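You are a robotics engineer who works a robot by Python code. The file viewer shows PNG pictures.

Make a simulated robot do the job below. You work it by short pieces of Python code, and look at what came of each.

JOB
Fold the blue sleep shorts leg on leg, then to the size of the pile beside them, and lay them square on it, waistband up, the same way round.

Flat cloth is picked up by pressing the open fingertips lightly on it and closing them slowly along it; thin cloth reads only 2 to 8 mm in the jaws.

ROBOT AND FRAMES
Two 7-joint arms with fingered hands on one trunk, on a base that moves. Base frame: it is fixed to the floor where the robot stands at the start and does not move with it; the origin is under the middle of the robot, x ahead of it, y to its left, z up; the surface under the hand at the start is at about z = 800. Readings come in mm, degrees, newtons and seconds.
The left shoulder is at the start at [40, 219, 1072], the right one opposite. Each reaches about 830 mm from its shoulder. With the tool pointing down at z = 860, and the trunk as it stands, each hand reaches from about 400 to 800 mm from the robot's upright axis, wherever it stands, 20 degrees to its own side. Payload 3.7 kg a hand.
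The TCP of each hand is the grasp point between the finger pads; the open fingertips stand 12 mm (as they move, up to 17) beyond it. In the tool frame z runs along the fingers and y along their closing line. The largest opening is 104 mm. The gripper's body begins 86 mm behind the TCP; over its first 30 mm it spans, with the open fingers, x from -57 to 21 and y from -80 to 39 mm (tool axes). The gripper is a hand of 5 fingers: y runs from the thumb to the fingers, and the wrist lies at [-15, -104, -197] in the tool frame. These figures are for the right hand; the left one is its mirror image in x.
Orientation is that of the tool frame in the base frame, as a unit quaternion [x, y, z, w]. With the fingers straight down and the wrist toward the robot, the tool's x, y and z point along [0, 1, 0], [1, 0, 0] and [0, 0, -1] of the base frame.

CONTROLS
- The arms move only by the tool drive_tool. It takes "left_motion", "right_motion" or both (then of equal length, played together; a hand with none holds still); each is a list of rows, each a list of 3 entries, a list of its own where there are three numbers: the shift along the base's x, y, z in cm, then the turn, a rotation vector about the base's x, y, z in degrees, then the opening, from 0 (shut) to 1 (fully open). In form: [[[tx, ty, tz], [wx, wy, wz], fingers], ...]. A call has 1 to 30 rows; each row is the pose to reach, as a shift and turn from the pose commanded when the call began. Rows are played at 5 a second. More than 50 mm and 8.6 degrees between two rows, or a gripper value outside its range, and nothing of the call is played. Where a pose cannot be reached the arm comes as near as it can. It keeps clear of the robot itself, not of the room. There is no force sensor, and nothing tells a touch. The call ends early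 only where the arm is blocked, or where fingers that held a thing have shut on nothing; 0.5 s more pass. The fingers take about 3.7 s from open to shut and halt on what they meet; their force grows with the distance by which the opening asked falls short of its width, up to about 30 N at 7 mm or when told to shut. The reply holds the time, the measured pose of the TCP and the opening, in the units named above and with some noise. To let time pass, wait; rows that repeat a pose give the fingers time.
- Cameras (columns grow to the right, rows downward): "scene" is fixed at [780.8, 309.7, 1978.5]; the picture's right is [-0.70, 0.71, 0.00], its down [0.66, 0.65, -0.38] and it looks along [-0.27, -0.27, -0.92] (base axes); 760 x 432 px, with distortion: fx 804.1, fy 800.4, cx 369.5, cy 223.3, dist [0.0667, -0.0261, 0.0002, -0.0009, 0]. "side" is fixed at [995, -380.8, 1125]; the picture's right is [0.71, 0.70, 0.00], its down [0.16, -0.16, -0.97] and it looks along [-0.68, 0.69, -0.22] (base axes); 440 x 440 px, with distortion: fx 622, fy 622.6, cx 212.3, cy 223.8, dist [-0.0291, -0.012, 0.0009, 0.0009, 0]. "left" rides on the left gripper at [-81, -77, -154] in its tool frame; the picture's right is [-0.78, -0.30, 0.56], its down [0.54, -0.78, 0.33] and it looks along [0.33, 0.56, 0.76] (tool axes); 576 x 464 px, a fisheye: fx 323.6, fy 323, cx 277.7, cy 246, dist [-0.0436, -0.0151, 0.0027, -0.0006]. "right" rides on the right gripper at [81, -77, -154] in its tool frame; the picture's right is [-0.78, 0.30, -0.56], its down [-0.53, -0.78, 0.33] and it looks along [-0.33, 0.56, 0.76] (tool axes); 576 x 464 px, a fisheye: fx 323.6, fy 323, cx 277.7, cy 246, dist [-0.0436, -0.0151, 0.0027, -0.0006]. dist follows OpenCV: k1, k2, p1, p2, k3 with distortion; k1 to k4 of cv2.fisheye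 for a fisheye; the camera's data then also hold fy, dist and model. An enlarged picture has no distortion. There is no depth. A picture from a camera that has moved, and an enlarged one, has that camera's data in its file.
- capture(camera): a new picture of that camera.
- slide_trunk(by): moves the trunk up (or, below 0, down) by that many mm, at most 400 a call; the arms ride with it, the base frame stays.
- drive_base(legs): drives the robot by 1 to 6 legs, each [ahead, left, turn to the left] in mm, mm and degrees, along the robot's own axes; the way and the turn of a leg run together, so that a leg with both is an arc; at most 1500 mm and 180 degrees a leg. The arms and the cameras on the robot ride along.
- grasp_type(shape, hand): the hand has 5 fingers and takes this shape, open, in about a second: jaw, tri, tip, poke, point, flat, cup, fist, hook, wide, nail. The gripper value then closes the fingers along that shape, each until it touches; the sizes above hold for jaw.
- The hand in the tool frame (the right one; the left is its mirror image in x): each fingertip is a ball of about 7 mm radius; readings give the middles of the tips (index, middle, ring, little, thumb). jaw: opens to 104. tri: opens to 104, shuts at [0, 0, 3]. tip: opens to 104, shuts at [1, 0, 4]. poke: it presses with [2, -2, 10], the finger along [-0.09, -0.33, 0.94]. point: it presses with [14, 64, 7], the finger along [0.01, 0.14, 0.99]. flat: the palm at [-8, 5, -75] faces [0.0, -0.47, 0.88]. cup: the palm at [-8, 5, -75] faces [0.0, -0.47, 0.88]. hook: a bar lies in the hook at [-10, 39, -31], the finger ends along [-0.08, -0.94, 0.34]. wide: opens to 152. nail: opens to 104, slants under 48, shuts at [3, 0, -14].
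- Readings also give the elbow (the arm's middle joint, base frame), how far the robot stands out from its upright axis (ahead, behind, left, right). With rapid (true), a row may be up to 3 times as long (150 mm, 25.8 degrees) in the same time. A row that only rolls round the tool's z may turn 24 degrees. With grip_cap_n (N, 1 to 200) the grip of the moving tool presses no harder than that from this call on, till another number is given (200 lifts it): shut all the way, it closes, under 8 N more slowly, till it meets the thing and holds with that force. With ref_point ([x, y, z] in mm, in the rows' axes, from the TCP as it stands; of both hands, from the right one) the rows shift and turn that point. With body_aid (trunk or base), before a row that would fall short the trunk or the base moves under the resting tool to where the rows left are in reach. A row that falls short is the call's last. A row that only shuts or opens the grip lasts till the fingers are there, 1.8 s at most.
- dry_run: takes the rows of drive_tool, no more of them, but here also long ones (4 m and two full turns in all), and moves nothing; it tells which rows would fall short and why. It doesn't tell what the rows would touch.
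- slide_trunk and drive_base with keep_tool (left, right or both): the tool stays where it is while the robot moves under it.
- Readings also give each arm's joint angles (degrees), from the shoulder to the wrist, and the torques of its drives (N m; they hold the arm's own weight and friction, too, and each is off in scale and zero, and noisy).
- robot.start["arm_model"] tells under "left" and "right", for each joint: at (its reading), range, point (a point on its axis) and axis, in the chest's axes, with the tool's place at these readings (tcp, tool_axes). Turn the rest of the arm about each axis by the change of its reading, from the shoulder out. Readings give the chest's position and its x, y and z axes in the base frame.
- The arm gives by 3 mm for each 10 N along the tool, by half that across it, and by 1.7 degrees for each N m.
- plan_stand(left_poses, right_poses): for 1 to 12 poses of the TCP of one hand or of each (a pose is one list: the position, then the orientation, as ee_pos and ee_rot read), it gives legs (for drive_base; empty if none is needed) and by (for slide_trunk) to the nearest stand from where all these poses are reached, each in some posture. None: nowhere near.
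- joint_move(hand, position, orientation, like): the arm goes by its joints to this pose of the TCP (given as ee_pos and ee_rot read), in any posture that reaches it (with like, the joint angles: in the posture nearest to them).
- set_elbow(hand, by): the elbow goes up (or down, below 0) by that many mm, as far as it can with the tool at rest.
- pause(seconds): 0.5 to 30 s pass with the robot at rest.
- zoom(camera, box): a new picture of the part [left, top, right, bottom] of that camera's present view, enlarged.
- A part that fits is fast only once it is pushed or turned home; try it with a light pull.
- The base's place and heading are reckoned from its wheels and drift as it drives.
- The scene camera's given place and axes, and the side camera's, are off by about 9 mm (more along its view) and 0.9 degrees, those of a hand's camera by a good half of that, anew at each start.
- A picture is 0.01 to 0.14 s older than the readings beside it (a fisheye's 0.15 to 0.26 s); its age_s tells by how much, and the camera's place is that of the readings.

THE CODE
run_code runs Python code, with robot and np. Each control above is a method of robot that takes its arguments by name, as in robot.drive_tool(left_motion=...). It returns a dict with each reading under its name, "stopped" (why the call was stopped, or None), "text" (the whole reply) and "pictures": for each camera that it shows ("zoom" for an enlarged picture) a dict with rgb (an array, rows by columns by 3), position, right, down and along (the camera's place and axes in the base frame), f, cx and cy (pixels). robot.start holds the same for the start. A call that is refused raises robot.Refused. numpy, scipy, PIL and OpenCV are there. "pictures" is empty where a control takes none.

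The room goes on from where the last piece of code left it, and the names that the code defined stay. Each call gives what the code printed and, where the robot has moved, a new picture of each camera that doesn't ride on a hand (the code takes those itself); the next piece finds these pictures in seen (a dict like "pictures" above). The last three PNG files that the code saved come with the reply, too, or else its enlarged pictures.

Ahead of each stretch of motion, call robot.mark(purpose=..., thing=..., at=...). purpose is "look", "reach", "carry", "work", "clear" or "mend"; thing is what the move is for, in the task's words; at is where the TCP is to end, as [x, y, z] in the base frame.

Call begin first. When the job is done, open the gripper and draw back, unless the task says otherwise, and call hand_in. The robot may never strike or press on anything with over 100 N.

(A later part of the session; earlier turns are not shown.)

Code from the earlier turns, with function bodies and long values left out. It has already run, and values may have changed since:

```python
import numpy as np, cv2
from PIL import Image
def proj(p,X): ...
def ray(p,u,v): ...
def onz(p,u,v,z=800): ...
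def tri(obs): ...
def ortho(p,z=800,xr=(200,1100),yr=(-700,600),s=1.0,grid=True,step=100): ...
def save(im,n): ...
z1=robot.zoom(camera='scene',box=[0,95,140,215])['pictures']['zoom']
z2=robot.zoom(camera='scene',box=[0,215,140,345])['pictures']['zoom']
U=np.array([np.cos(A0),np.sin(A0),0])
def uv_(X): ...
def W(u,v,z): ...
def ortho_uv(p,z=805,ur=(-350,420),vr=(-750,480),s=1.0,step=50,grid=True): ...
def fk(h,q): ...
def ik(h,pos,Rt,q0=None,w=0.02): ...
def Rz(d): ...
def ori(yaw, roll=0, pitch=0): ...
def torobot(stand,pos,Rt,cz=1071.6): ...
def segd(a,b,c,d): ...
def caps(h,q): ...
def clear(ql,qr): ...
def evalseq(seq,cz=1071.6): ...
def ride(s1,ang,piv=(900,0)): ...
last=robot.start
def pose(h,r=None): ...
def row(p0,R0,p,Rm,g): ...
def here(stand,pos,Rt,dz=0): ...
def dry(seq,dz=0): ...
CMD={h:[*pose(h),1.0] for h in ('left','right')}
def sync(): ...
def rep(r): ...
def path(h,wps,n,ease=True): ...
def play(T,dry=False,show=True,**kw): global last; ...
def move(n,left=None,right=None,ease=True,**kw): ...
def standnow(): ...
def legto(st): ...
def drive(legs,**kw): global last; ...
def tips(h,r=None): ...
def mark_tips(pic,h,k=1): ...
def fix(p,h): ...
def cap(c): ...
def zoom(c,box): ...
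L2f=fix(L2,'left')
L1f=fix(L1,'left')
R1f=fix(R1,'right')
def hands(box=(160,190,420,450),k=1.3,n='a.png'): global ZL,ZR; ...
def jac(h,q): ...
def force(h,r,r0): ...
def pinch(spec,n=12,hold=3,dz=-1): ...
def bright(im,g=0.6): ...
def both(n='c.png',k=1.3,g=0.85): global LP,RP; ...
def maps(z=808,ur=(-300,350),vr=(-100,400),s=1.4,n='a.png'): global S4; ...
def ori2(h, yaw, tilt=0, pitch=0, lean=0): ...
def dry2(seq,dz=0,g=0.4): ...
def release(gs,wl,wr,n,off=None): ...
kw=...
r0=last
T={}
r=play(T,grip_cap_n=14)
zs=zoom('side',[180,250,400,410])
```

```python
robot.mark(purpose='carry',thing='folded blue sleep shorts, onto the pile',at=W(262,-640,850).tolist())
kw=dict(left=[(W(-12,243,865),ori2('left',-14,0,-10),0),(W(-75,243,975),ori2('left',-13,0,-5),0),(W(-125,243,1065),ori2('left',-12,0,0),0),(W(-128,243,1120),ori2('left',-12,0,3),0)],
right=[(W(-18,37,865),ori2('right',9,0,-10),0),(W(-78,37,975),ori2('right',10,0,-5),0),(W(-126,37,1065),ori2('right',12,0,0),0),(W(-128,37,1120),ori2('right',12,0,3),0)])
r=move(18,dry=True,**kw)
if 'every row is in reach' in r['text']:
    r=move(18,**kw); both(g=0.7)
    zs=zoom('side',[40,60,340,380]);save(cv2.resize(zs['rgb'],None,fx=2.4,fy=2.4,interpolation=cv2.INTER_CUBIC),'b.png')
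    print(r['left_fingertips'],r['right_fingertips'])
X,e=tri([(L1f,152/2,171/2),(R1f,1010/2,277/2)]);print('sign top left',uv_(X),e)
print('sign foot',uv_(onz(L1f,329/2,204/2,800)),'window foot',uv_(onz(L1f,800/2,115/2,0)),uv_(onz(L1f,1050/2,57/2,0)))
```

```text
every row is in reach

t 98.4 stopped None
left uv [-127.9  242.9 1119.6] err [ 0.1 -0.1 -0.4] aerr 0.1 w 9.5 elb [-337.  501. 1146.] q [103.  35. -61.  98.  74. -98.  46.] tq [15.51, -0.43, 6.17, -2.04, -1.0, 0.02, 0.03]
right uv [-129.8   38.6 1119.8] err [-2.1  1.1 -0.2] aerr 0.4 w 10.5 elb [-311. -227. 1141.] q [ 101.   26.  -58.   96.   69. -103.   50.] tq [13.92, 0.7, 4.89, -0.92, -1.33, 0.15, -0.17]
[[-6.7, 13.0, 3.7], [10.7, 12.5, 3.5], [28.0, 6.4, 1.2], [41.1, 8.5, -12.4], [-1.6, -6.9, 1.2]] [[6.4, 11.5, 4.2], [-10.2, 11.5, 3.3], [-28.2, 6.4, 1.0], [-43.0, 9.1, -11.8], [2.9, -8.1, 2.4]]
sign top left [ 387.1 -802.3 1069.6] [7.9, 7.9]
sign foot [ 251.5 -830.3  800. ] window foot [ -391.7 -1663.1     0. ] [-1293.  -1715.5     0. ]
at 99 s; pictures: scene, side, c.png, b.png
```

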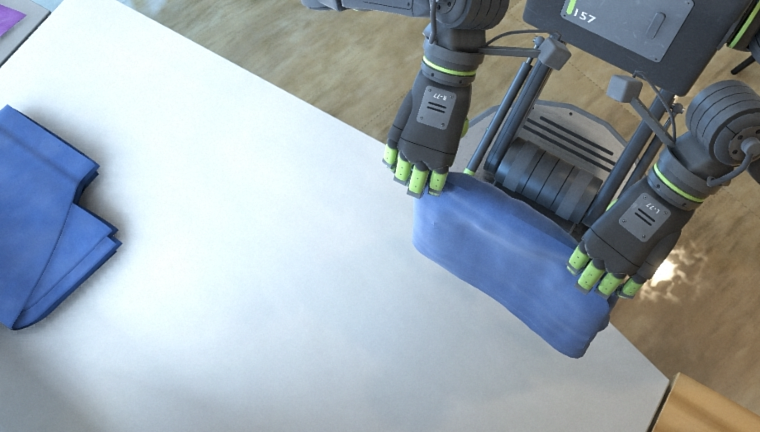

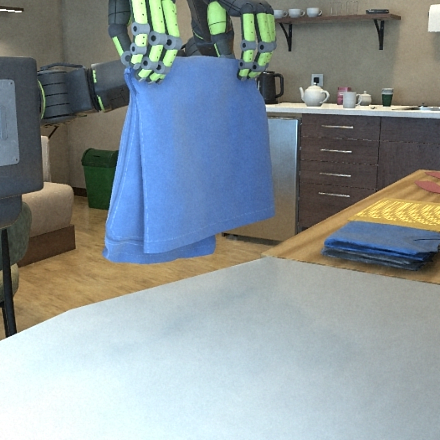

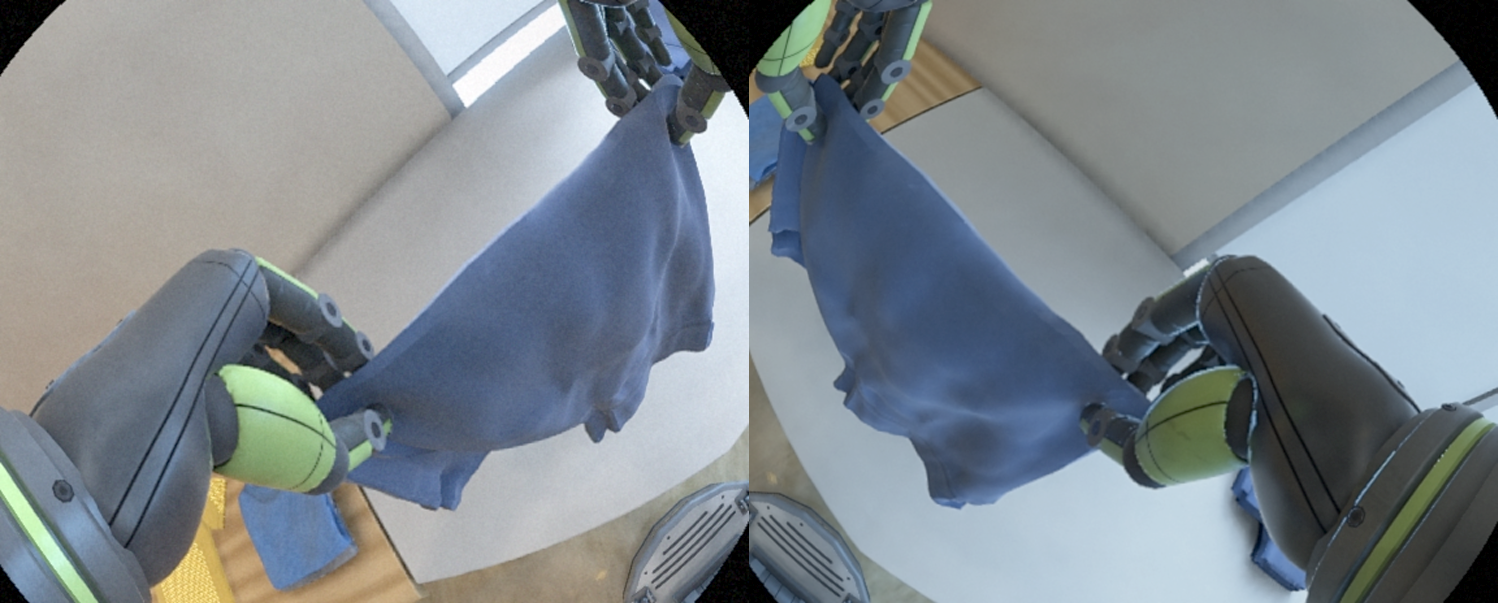

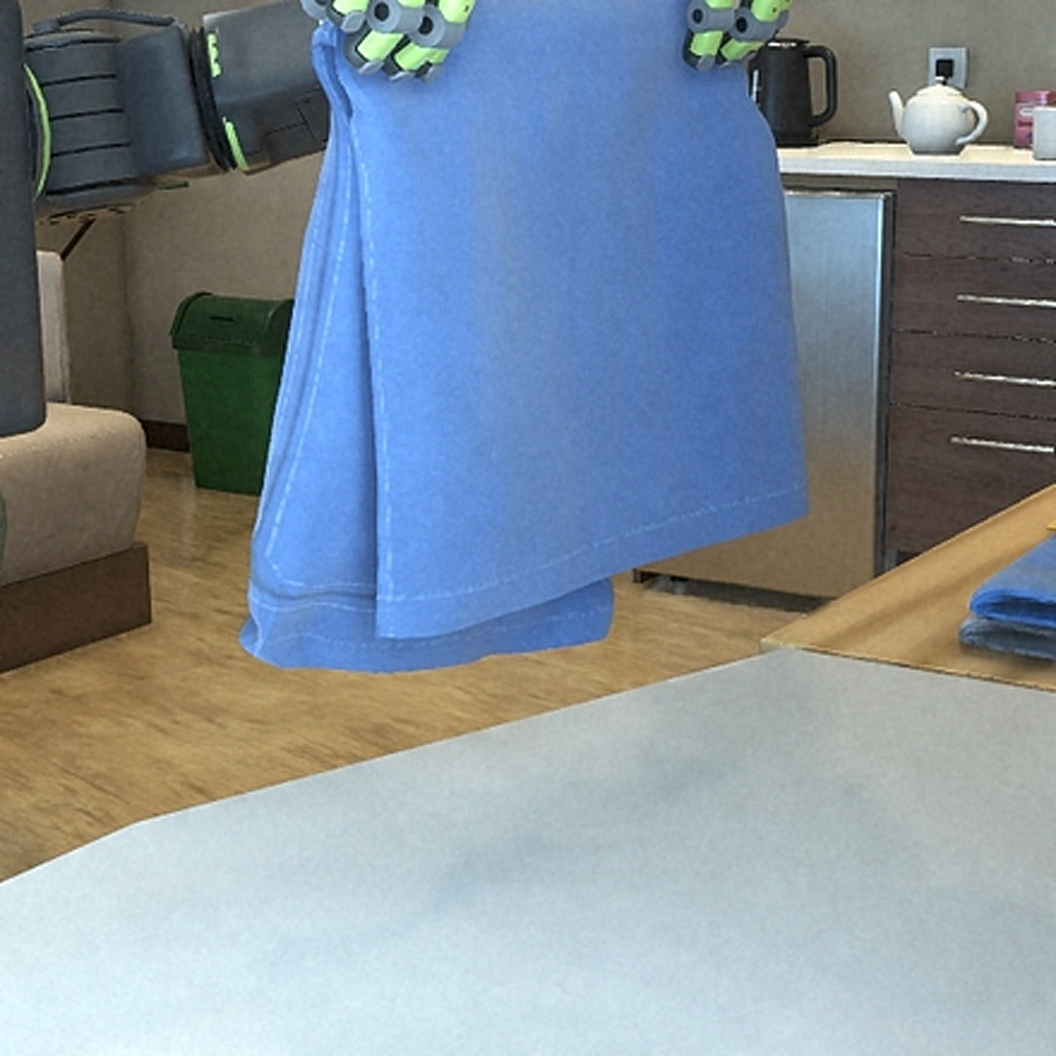

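```python
Sd=cap('side');S5=cap('scene')
for n,o in [('hem in',[(Sd,144,252),(S5,413,241)]),('hem out',[(Sd,275,217),(S5,579,357)]),('waist R',[(RP,(966-749)/1.3,505/1.3),(LP,712/1.3,322/1.3)]),('waist R side',[(Sd,104,255),(RP,(966-749)/1.3,505/1.3)]),('waist L',[(RP,(835-749)/1.3,385/1.3),(LP,598/1.3,441/1.3)])]:
    X,e=tri(o);print(n,uv_(X),e)
X,e=tri([(L2f,894/2,66/2),(z1,204/1.6,57/1.6)]);print('pile waist R',uv_(X),e)
X,e=tri([(L2f,737/2,228/2),(z1,697/1.6,406/1.6)]);print('pile waist L',uv_(X),e)
X,e=tri([(L2f,466/2,213/2),(z2,213/1.6,600/1.6),(R1f,550/2,305/2)]);print('pile tip',uv_(X),e)
X,e=tri([(L2f,566/2,305/2),(z2,733/1.6,86/1.6),(R1f,505/2,595/2)]);print('pile hem',uv_(X),e)
save(np.hstack([ortho_uv(L2f,z=835,ur=(-60,340),vr=(-760,-330),s=1.6,step=50),ortho_uv(S5,z=835,ur=(-60,340),vr=(-760,-330),s=1.6,step=50)]),'a.png')
for u0 in (-430,-450):
  st=(u0,-545,0)
  seq=[(st,((-40,-440,1120),ori2('left',-12,0,3)),((-40,-646,1120),ori2('right',12,0,3))),
     (st,((60,-440,1030),ori2('left',-12,0,0)),((60,-646,1030),ori2('right',12,0,0))),
     (st,((250,-440,860),ori2('left',-12,0,-20)),((250,-646,860),ori2('right',12,0,-20))),
     (st,((265,-440,852),ori2('left',-12,0,-25)),((265,-646,852),ori2('right',12,0,-25)))]
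  print(u0,dry2(seq,g=0,dz=0))
```

```text
hem in [-119.    22.5  928.2] [3.9, 3.9]
hem out [-88.9 294.5 925.2] [1.8, 1.8]
waist R [-178.5   18.4  910.4] [6.4, 6.4]
waist R side [-176.1   16.6  918.9] [3.7, 3.7]
waist L [-174.2  169.3  907. ] [3.2, 3.2]
pile waist R [ -10.1 -675.3  834.5] [6.2, 6.2]
pile waist L [   4.2 -486.4  833.3] [5.0, 5.0]
pile tip [ 273.9 -416.6  833.7] [6.9, 4.2, 3.2]
pile hem [  79.9 -390.4  832.9] [3.7, 2.9, 1.3]
-430 left hand would fall short: row 3, 4 (row 3: the arm is stretched; short by 10.0 mm and 1.0 degrees; no clear posture reaches the last pose from here; it does with the base 100.0 mm ahead and 0.0 to the left; it does with the tool turned by [0.0, -30.0, 0.0] degrees about the base axes; with body_aid the robot looks for a place from which the rows are in reach)
right hand would fall short: row 3, 4 (row 3: the arm is stretched; short by 10.0 mm and 1.0 degrees; no clear posture reaches the last pose from here; it does with the base 100.0 mm ahead and 0.0 to the left; it does with the tool turned by [13.0, -27.0, 0.0] degrees about the base axes; with body_aid the robot looks for a place from which the rows are in reach)

-450 left hand would fall short: row 3, 4 (row 3: the arm is stretched; short by 28.0 mm and 2.0 degrees; no clear posture reaches the last pose from here; it does with the base 200.0 mm ahead and 0.0 to the left; it does with the tool turned by [0.0, -30.0, 0.0] degrees about the base axes; with body_aid the robot looks for a place from which the rows are in reach)
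right hand would fall short: row 3, 4 (row 3: the arm is stretched; short by 29.0 mm and 2.0 degrees; no clear posture reaches the last pose from here; it does with the base 200.0 mm ahead and 0.0 to the left; it does with the tool turned by [13.0, -27.0, 0.0] degrees about the base axes; with body_aid the robot looks for a place from which the rows are in reach)
at 100 s; pictures: scene, side, a.png
```

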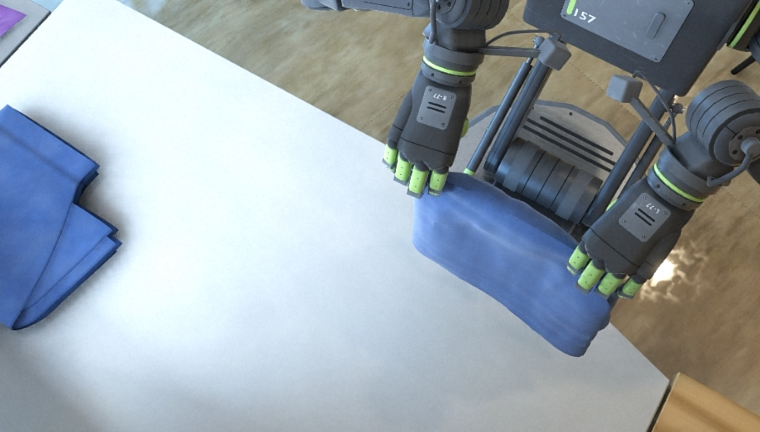

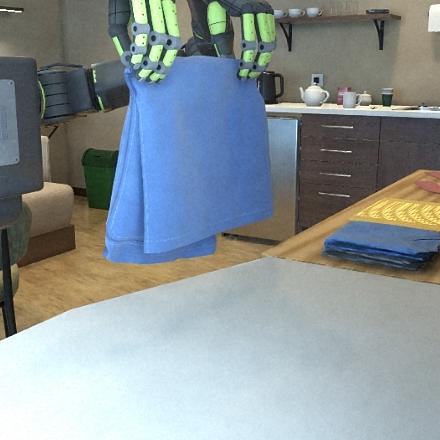

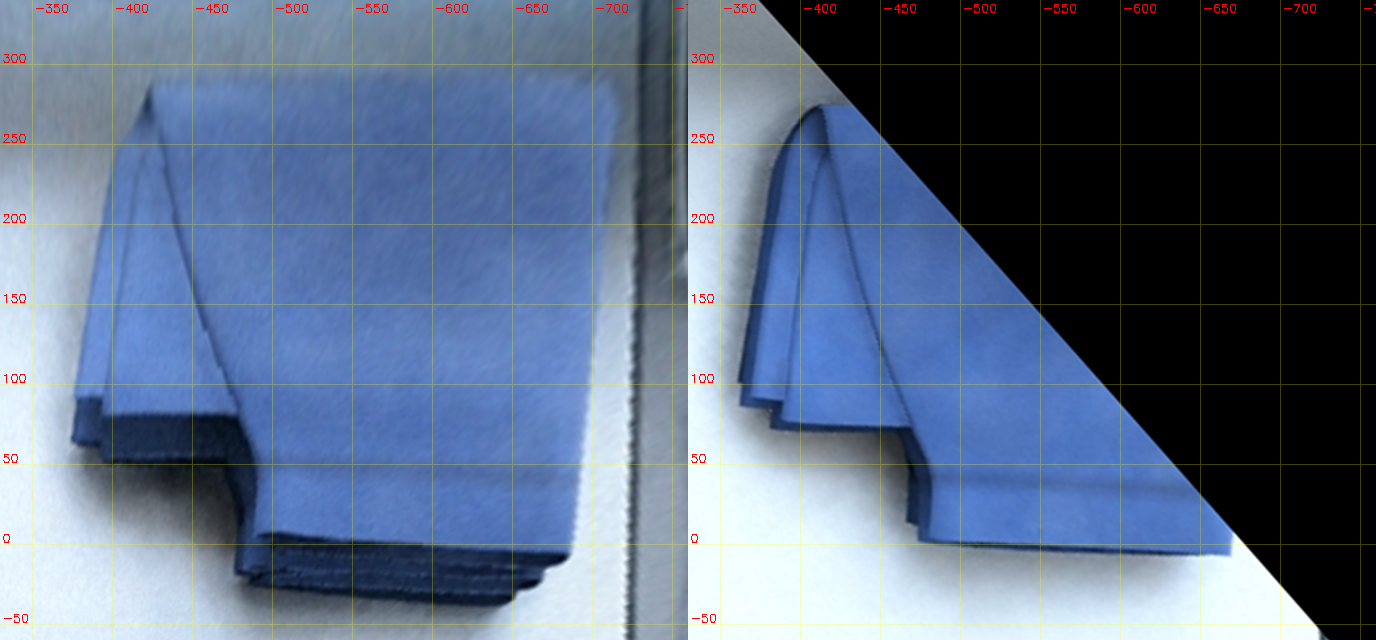

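```python
st=(-390,-553,0)
def LR(u,z,p,du=5): return ((u+du/2,-450,z),ori2('left',-12,0,p)),((u-du/2,-656,z),ori2('right',12,0,p))
seq=[(st,*LR(0,1085,4)),(st,*LR(5,1035,0)),(st,*LR(75,1005,-4)),(st,*LR(170,925,-10)),(st,*LR(255,860,-14)),(st,*LR(276,850,-16))]
print(dry2(seq,g=0))
print(last['chest position'],standnow())
```

```text
every row is in reach

[-76.3, 42.9, 1075.8] (array([-76.6,  45.8,   0. ]), np.float64(12.843882846882023))
at 100 s; pictures: scene, side
```

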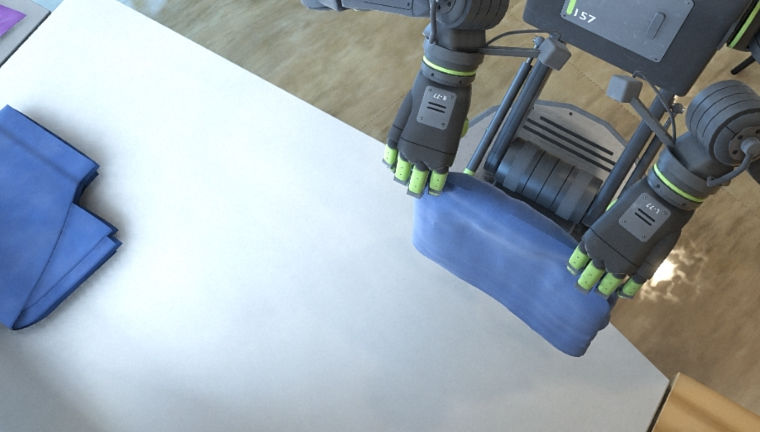

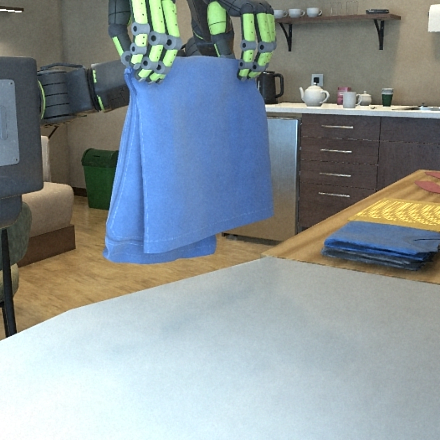

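```python
r=move(7,left=[(W(-245,220,1092),ori2('left',-12,0,4),0)],right=[(W(-249,14,1092),ori2('right',12,0,4),0)])
lg=legto(st); lg[2]=0.0; print(lg)
r=drive([lg]); both(g=0.75)
S5=cap('scene')
save(np.hstack([ortho_uv(p,z=834,ur=(-100,340),vr=(-760,-330),s=1.15,step=50) for p in (LP,RP,S5)]),'a.png')
print(r['left_fingertips'],r['right_fingertips'])
```

```text
t 102.2 stopped None
left uv [-245.9  219.9 1091.9] err [-0.8 -0.3 -0.1] aerr 0.3 w 9.5 elb [-360.  526. 1162.] q [ 108.   40.  -63.  124.   83. -101.   69.] tq [12.05, -0.29, 5.35, -3.91, -1.11, -0.42, -0.02]
right uv [-250.4   14.7 1092.3] err [-1.5  0.4  0.3] aerr 0.2 w 10.5 elb [-361. -296. 1170.] q [ 110.   40.  -65.  124.   85. -100.   70.] tq [10.91, 0.0, 4.08, -3.39, -1.15, -0.26, -0.17]
[243.3070676493723, -671.4111328178569, 0.0]
t 106.5 stopped None
left uv [  -4.5 -443.7 1091.8] err [0. 0. 0.] aerr 0.0 w 9.5 elb [-121. -137. 1162.] q [ 108.   40.  -63.  124.   83. -101.   69.] tq [11.81, -1.11, 5.64, -3.39, -1.08, -0.23, 0.02]
right uv [  -8.2 -648.8 1092.1] err [0. 0. 0.] aerr 0.0 w 10.5 elb [-118. -959. 1170.] q [ 110.   40.  -65.  124.   85. -100.   70.] tq [10.45, 0.01, 4.39, -2.76, -1.15, -0.27, -0.07]
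stand [-396.2 -548.2] 0.4 [302.0, -551.9, 13.0] [304.4, -553.9, 1075.3]
[[-6.7, 13.0, 3.7], [10.7, 12.5, 3.5], [28.0, 6.4, 1.2], [41.1, 8.5, -12.4], [-1.6, -6.9, 1.2]] [[6.4, 11.5, 4.2], [-10.2, 11.5, 3.3], [-28.2, 6.4, 1.0], [-43.0, 9.1, -11.8], [2.9, -8.1, 2.4]]
at 107 s; pictures: scene, side, c.png, a.png
```

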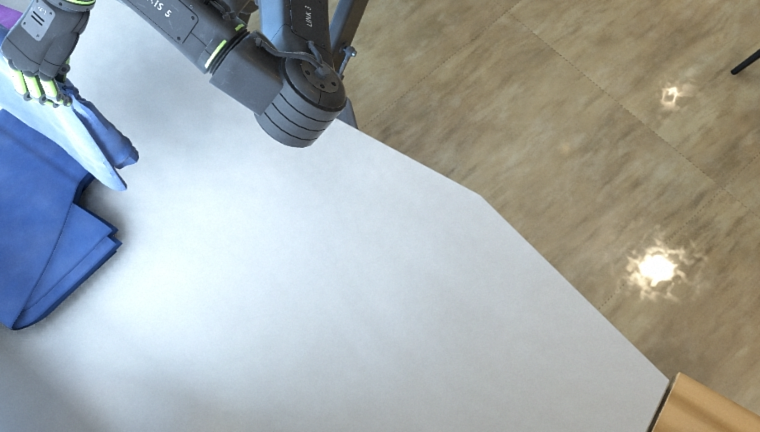

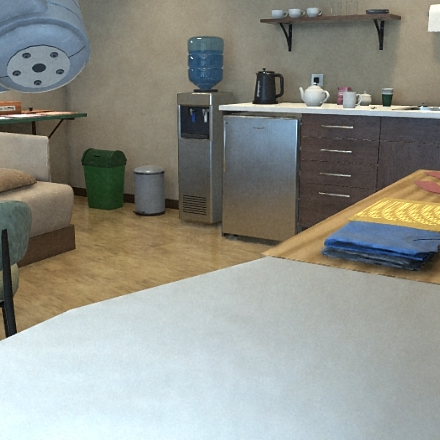

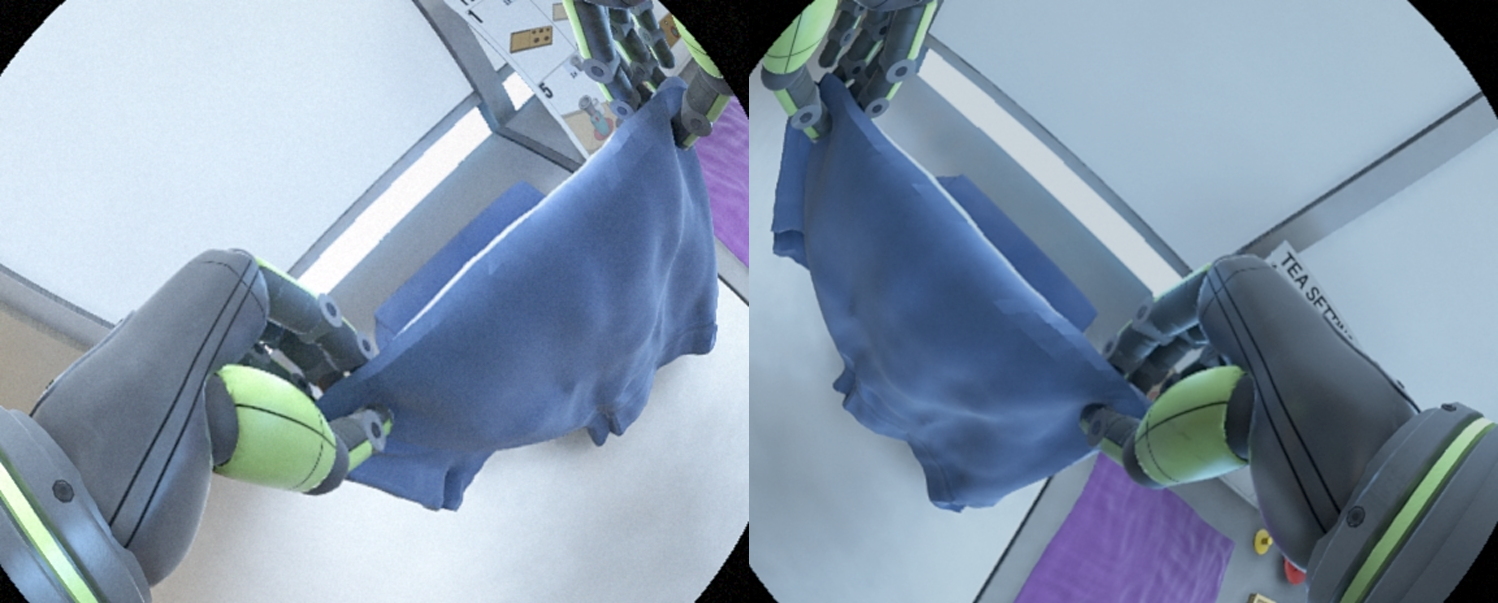

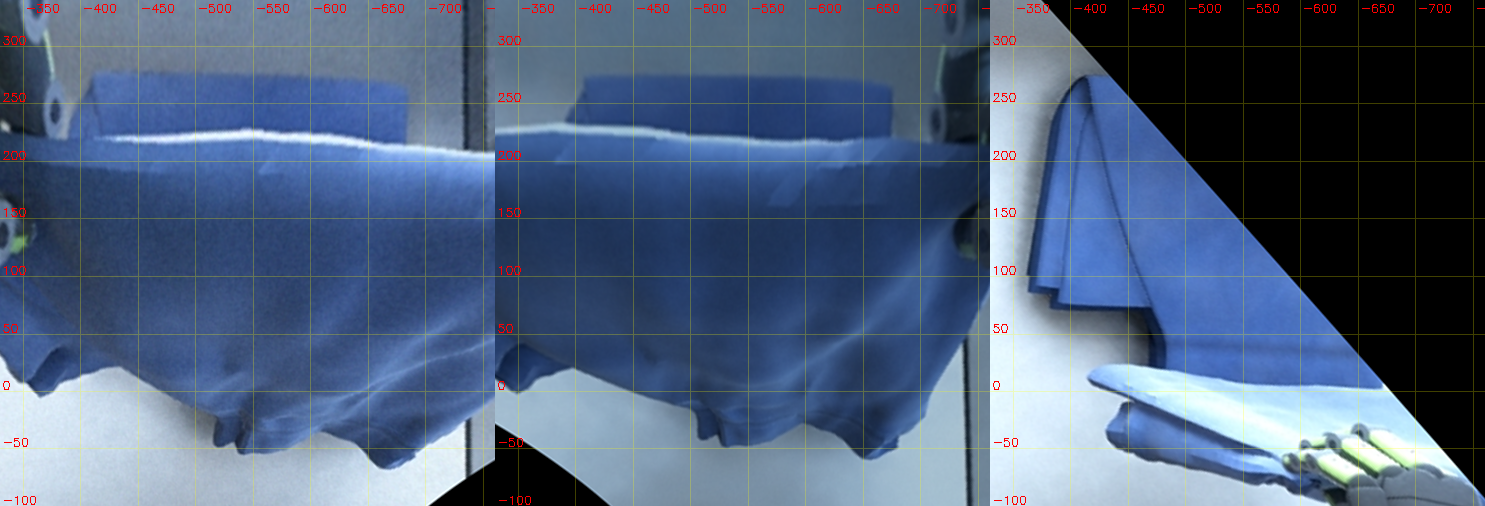

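```python
robot.mark(purpose='carry',thing='folded blue sleep shorts, onto the pile',at=W(270,-648,850).tolist())
def LRw(pts,du=6,vl=-443,vr=-649,g=0):
    return dict(left=[(W(u+du/2,vl,z),ori2('left',-12,0,p),g) for u,z,p in pts],right=[(W(u-du/2,vr,z),ori2('right',12,0,p),g) for u,z,p in pts])
kw=LRw([(8,1035,0),(78,1003,-4),(160,935,-9)])
r=move(14,dry=True,**kw)
if 'every row is in reach' in r['text']:
    r=move(14,**kw); both(g=0.75)
    S5=cap('scene')
    save(np.hstack([ortho_uv(p,z=840,ur=(-100,340),vr=(-760,-330),s=1.15,step=50) for p in (LP,RP,S5)]),'a.png')
    zs=zoom('scene',[0,80,220,340]);save(bright(cv2.resize(zs['rgb'],None,fx=1.8,fy=1.8,interpolation=cv2.INTER_CUBIC),0.9),'b.png')
```

```text
every row is in reach

t 110.4 stopped None
left uv [ 162.4 -443.4  933.8] err [-0.5 -0.5 -1.2] aerr 0.5 w 9.2 elb [ -77. -182. 1080.] q [ 90.  31. -77.  89.  71. -83.  44.] tq [16.55, 1.29, 6.33, -0.76, -1.16, -0.1, 0.05]
right uv [ 155.8 -647.4  933.8] err [-1.5  1.3 -1.2] aerr 0.3 w 10.5 elb [ -73. -916. 1085.] q [ 92.  32. -79.  91.  71. -83.  47.] tq [15.06, 1.41, 5.4, -0.14, -1.22, -0.08, -0.18]
at 111 s; pictures: scene, side, c.png, a.png, b.png
```

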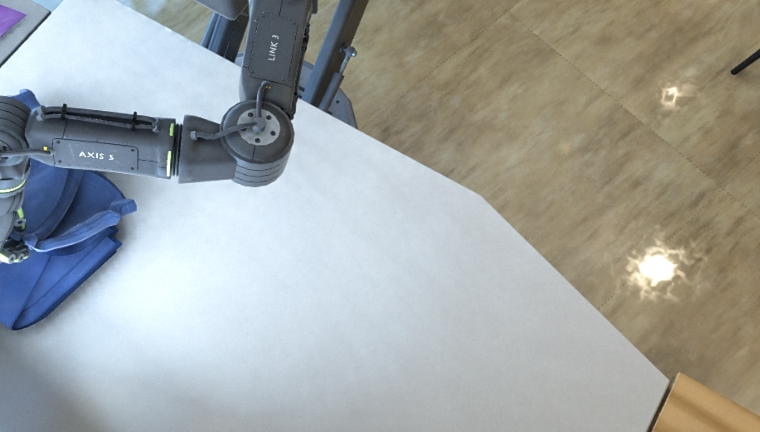

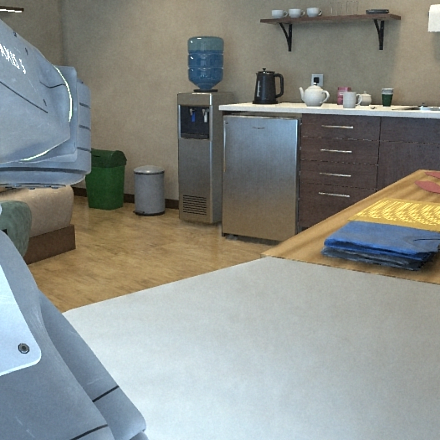

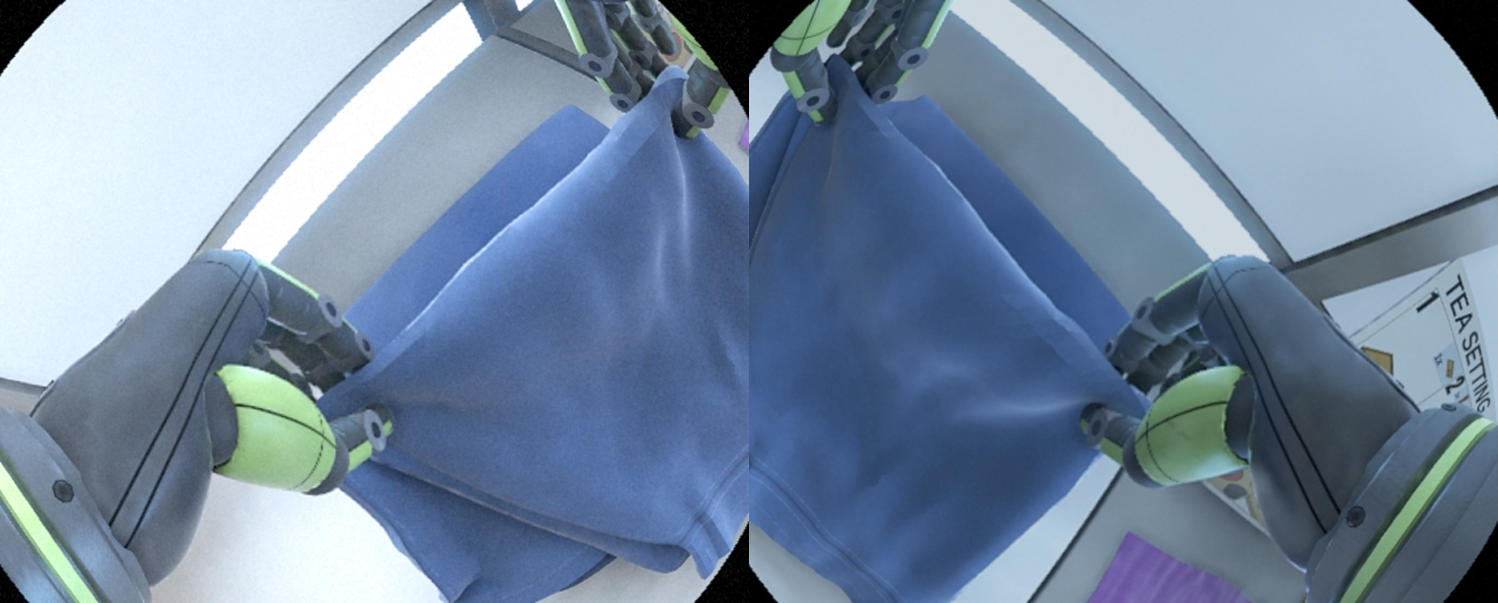

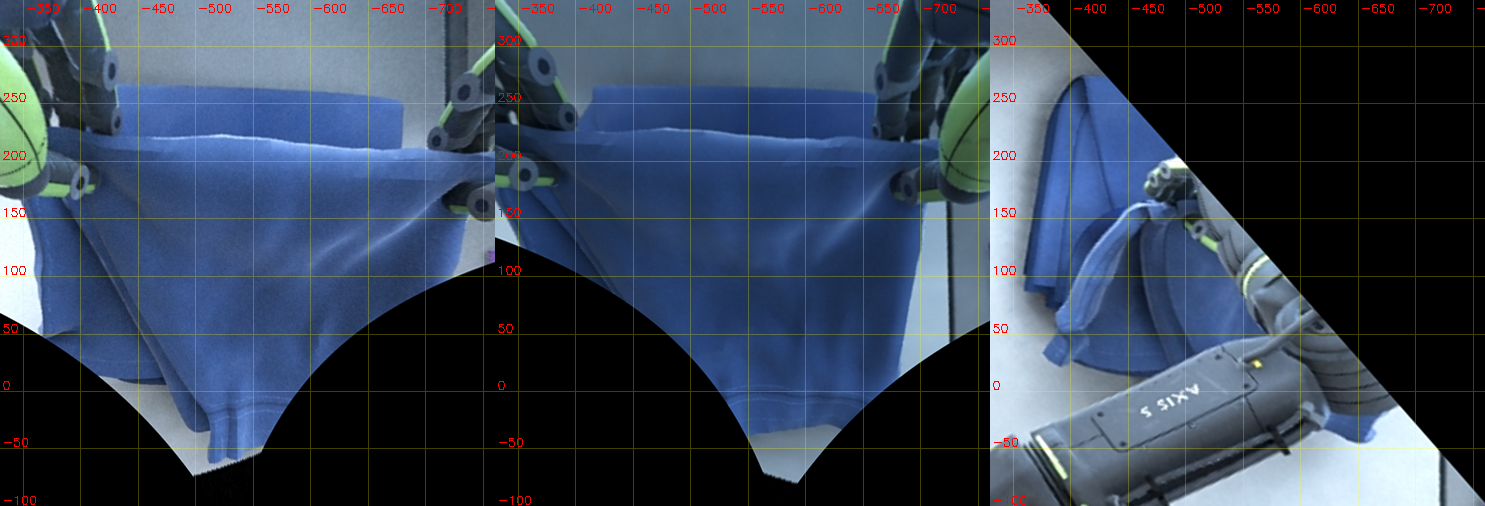

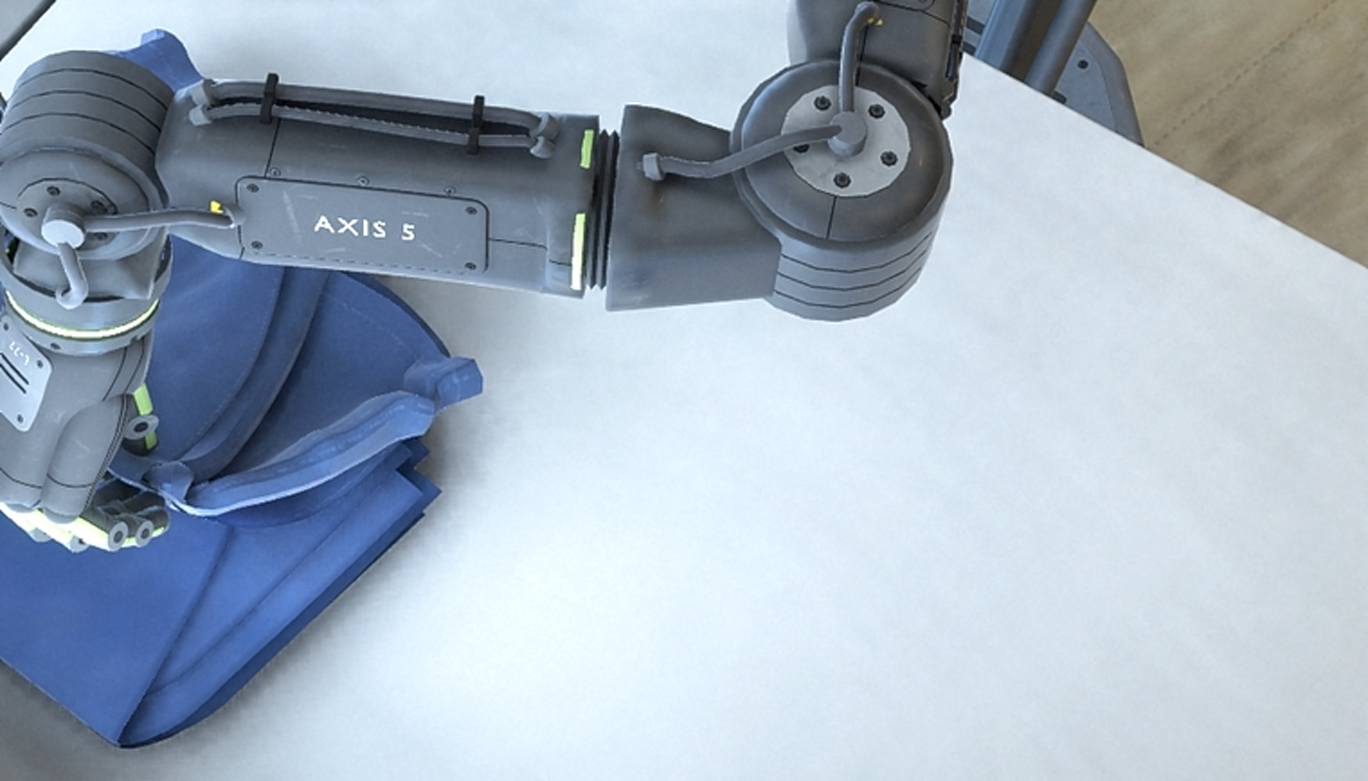

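```python
kw=LRw([(225,885,-12),(269,854,-16)],du=8,vl=-441,vr=-646)
r=move(8,dry=True,**kw)
if 'every row is in reach' in r['text']:
    r0=last
    r=move(8,**kw); both(g=0.75); print([force(h,r,r0).round(1) for h in ('left','right')])
    S5=cap('scene')
    save(np.hstack([ortho_uv(p,z=843,ur=(-100,340),vr=(-760,-330),s=1.15,step=50) for p in (LP,RP,S5)]),'a.png')
    zs=zoom('scene',[0,80,220,340]);save(bright(cv2.resize(zs['rgb'],None,fx=1.8,fy=1.8,interpolation=cv2.INTER_CUBIC),0.9),'b.png')
```

```text
every row is in reach

t 112.8 stopped None
left uv [ 272.7 -441.6  853.7] err [-0.2 -0.6 -0.3] aerr 0.2 w 9.2 elb [ -42. -303. 1058.] q [ 86.   8. -77.  36.  72. -74.  15.] tq [19.21, 0.32, 3.56, 0.02, -0.77, 0.37, -0.02]
right uv [ 264.4 -644.1  853.9] err [-1.   1.7 -0.1] aerr 0.4 w 10.3 elb [ -39. -805. 1059.] q [ 86.  10. -80.  42.  74. -74.  20.] tq [17.34, 1.58, 2.88, 1.31, -1.11, 0.43, -0.11]
[array([-0.7,  1.3, -2.3]), array([-1.3, -0.6, -1.7])]
at 114 s; pictures: scene, side, c.png, a.png, b.png
```

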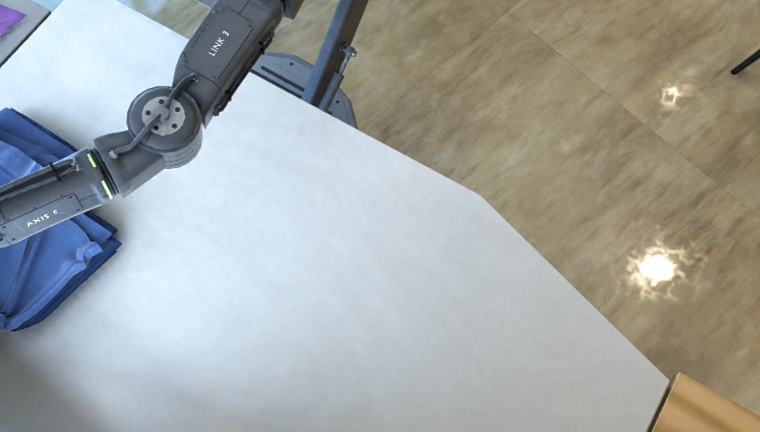

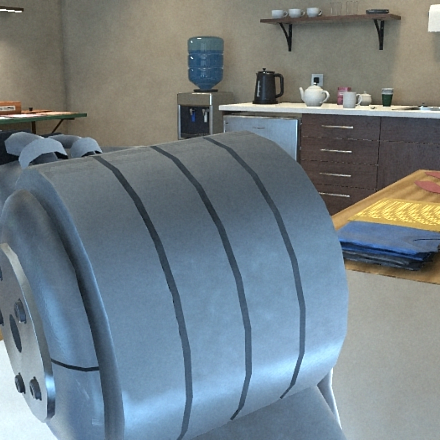

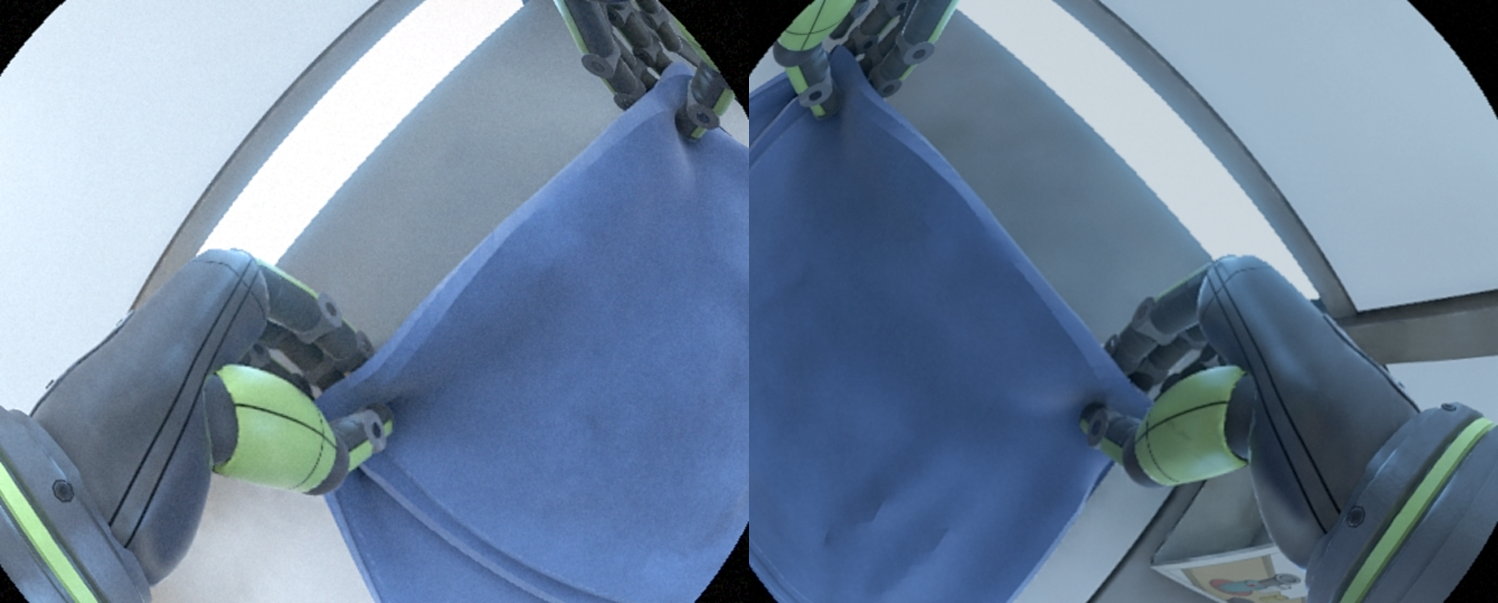

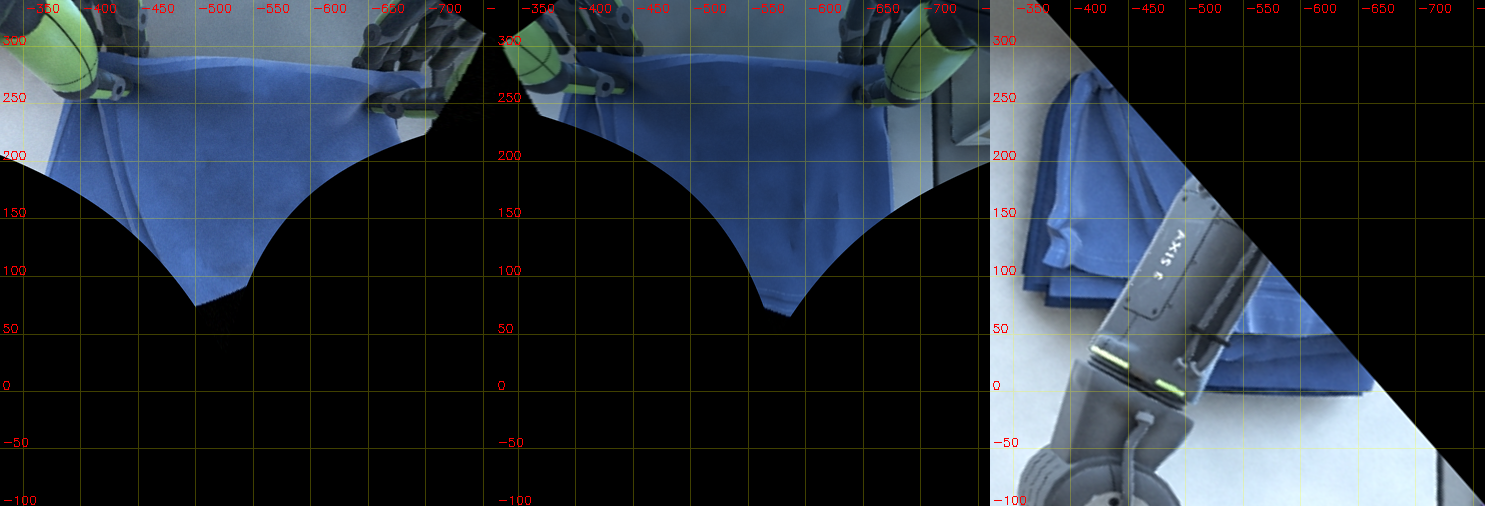

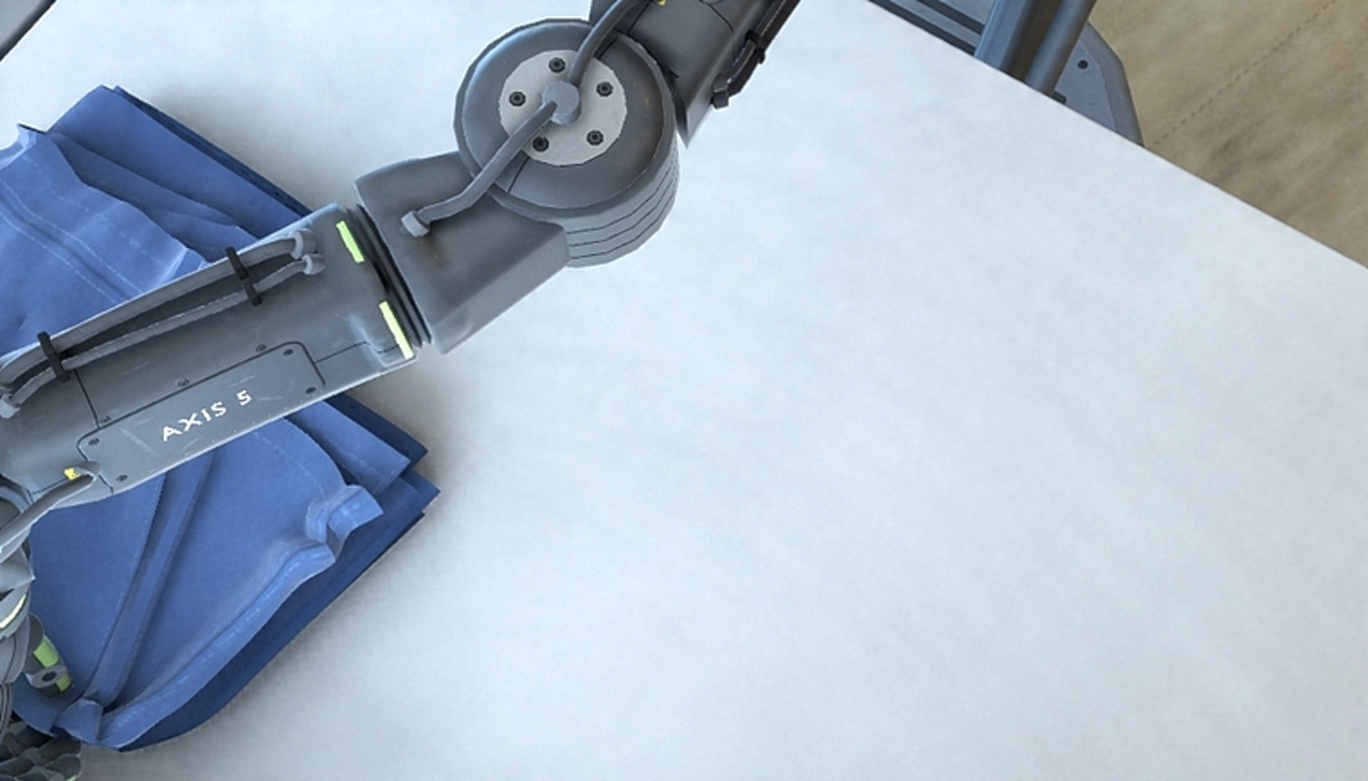

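```python
robot.mark(purpose='reach',thing='waistband of the blue sleep shorts, to draw it to the pile edge',at=W(15,-470,848).tolist())
T=release((0.15,0.25,0.35,0.45,0.55,0.58),[(W(278,-441,905),ori2('left',-14,0,-10),0.7),(W(160,-445,945),ori2('left',-22,0,-4),0.8),(W(15,-462,930),ori2('left',-28,0,0),0.8)],[(W(270,-646,905),ori2('right',14,0,-10),0.7),(W(155,-655,945),ori2('right',22,0,-4),0.8),(W(12,-668,930),ori2('right',28,0,0),0.8)],15,{'left':U*8,'right':U*8})
r=play(T,dry=True)
if 'every row is in reach' in r['text']:
    r=play(T); both(g=0.8)
    S5=cap('scene')
    save(np.hstack([ortho_uv(p,z=843,ur=(-60,340),vr=(-740,-340),s=1.3,step=50) for p in (LP,RP,S5)]),'a.png')
    zs=zoom('scene',[0,80,220,340]);save(bright(cv2.resize(zs['rgb'],None,fx=1.8,fy=1.8,interpolation=cv2.INTER_CUBIC),0.9),'b.png')
```

```text
every row is in reach

t 118.3 stopped None
left uv [  14.3 -461.6  929.7] err [-0.8  0.2 -0.3] aerr 0.3 w 82.1 elb [-124. -117. 1066.] q [ 86.  46. -74. 129.  66. -80.  55.] tq [12.36, -0.57, 6.37, -0.74, -0.73, 0.33, 0.08]
right uv [  12.2 -667.5  930.3] err [0.1 0.5 0.3] aerr 0.0 w 83.4 elb [ -146. -1010.  1074.] q [ 88.  53. -76. 132.  69. -77.  52.] tq [10.72, -0.56, 5.07, -0.2, -0.62, 0.35, -0.08]
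at 118 s; pictures: scene, side, c.png, a.png, b.png
```

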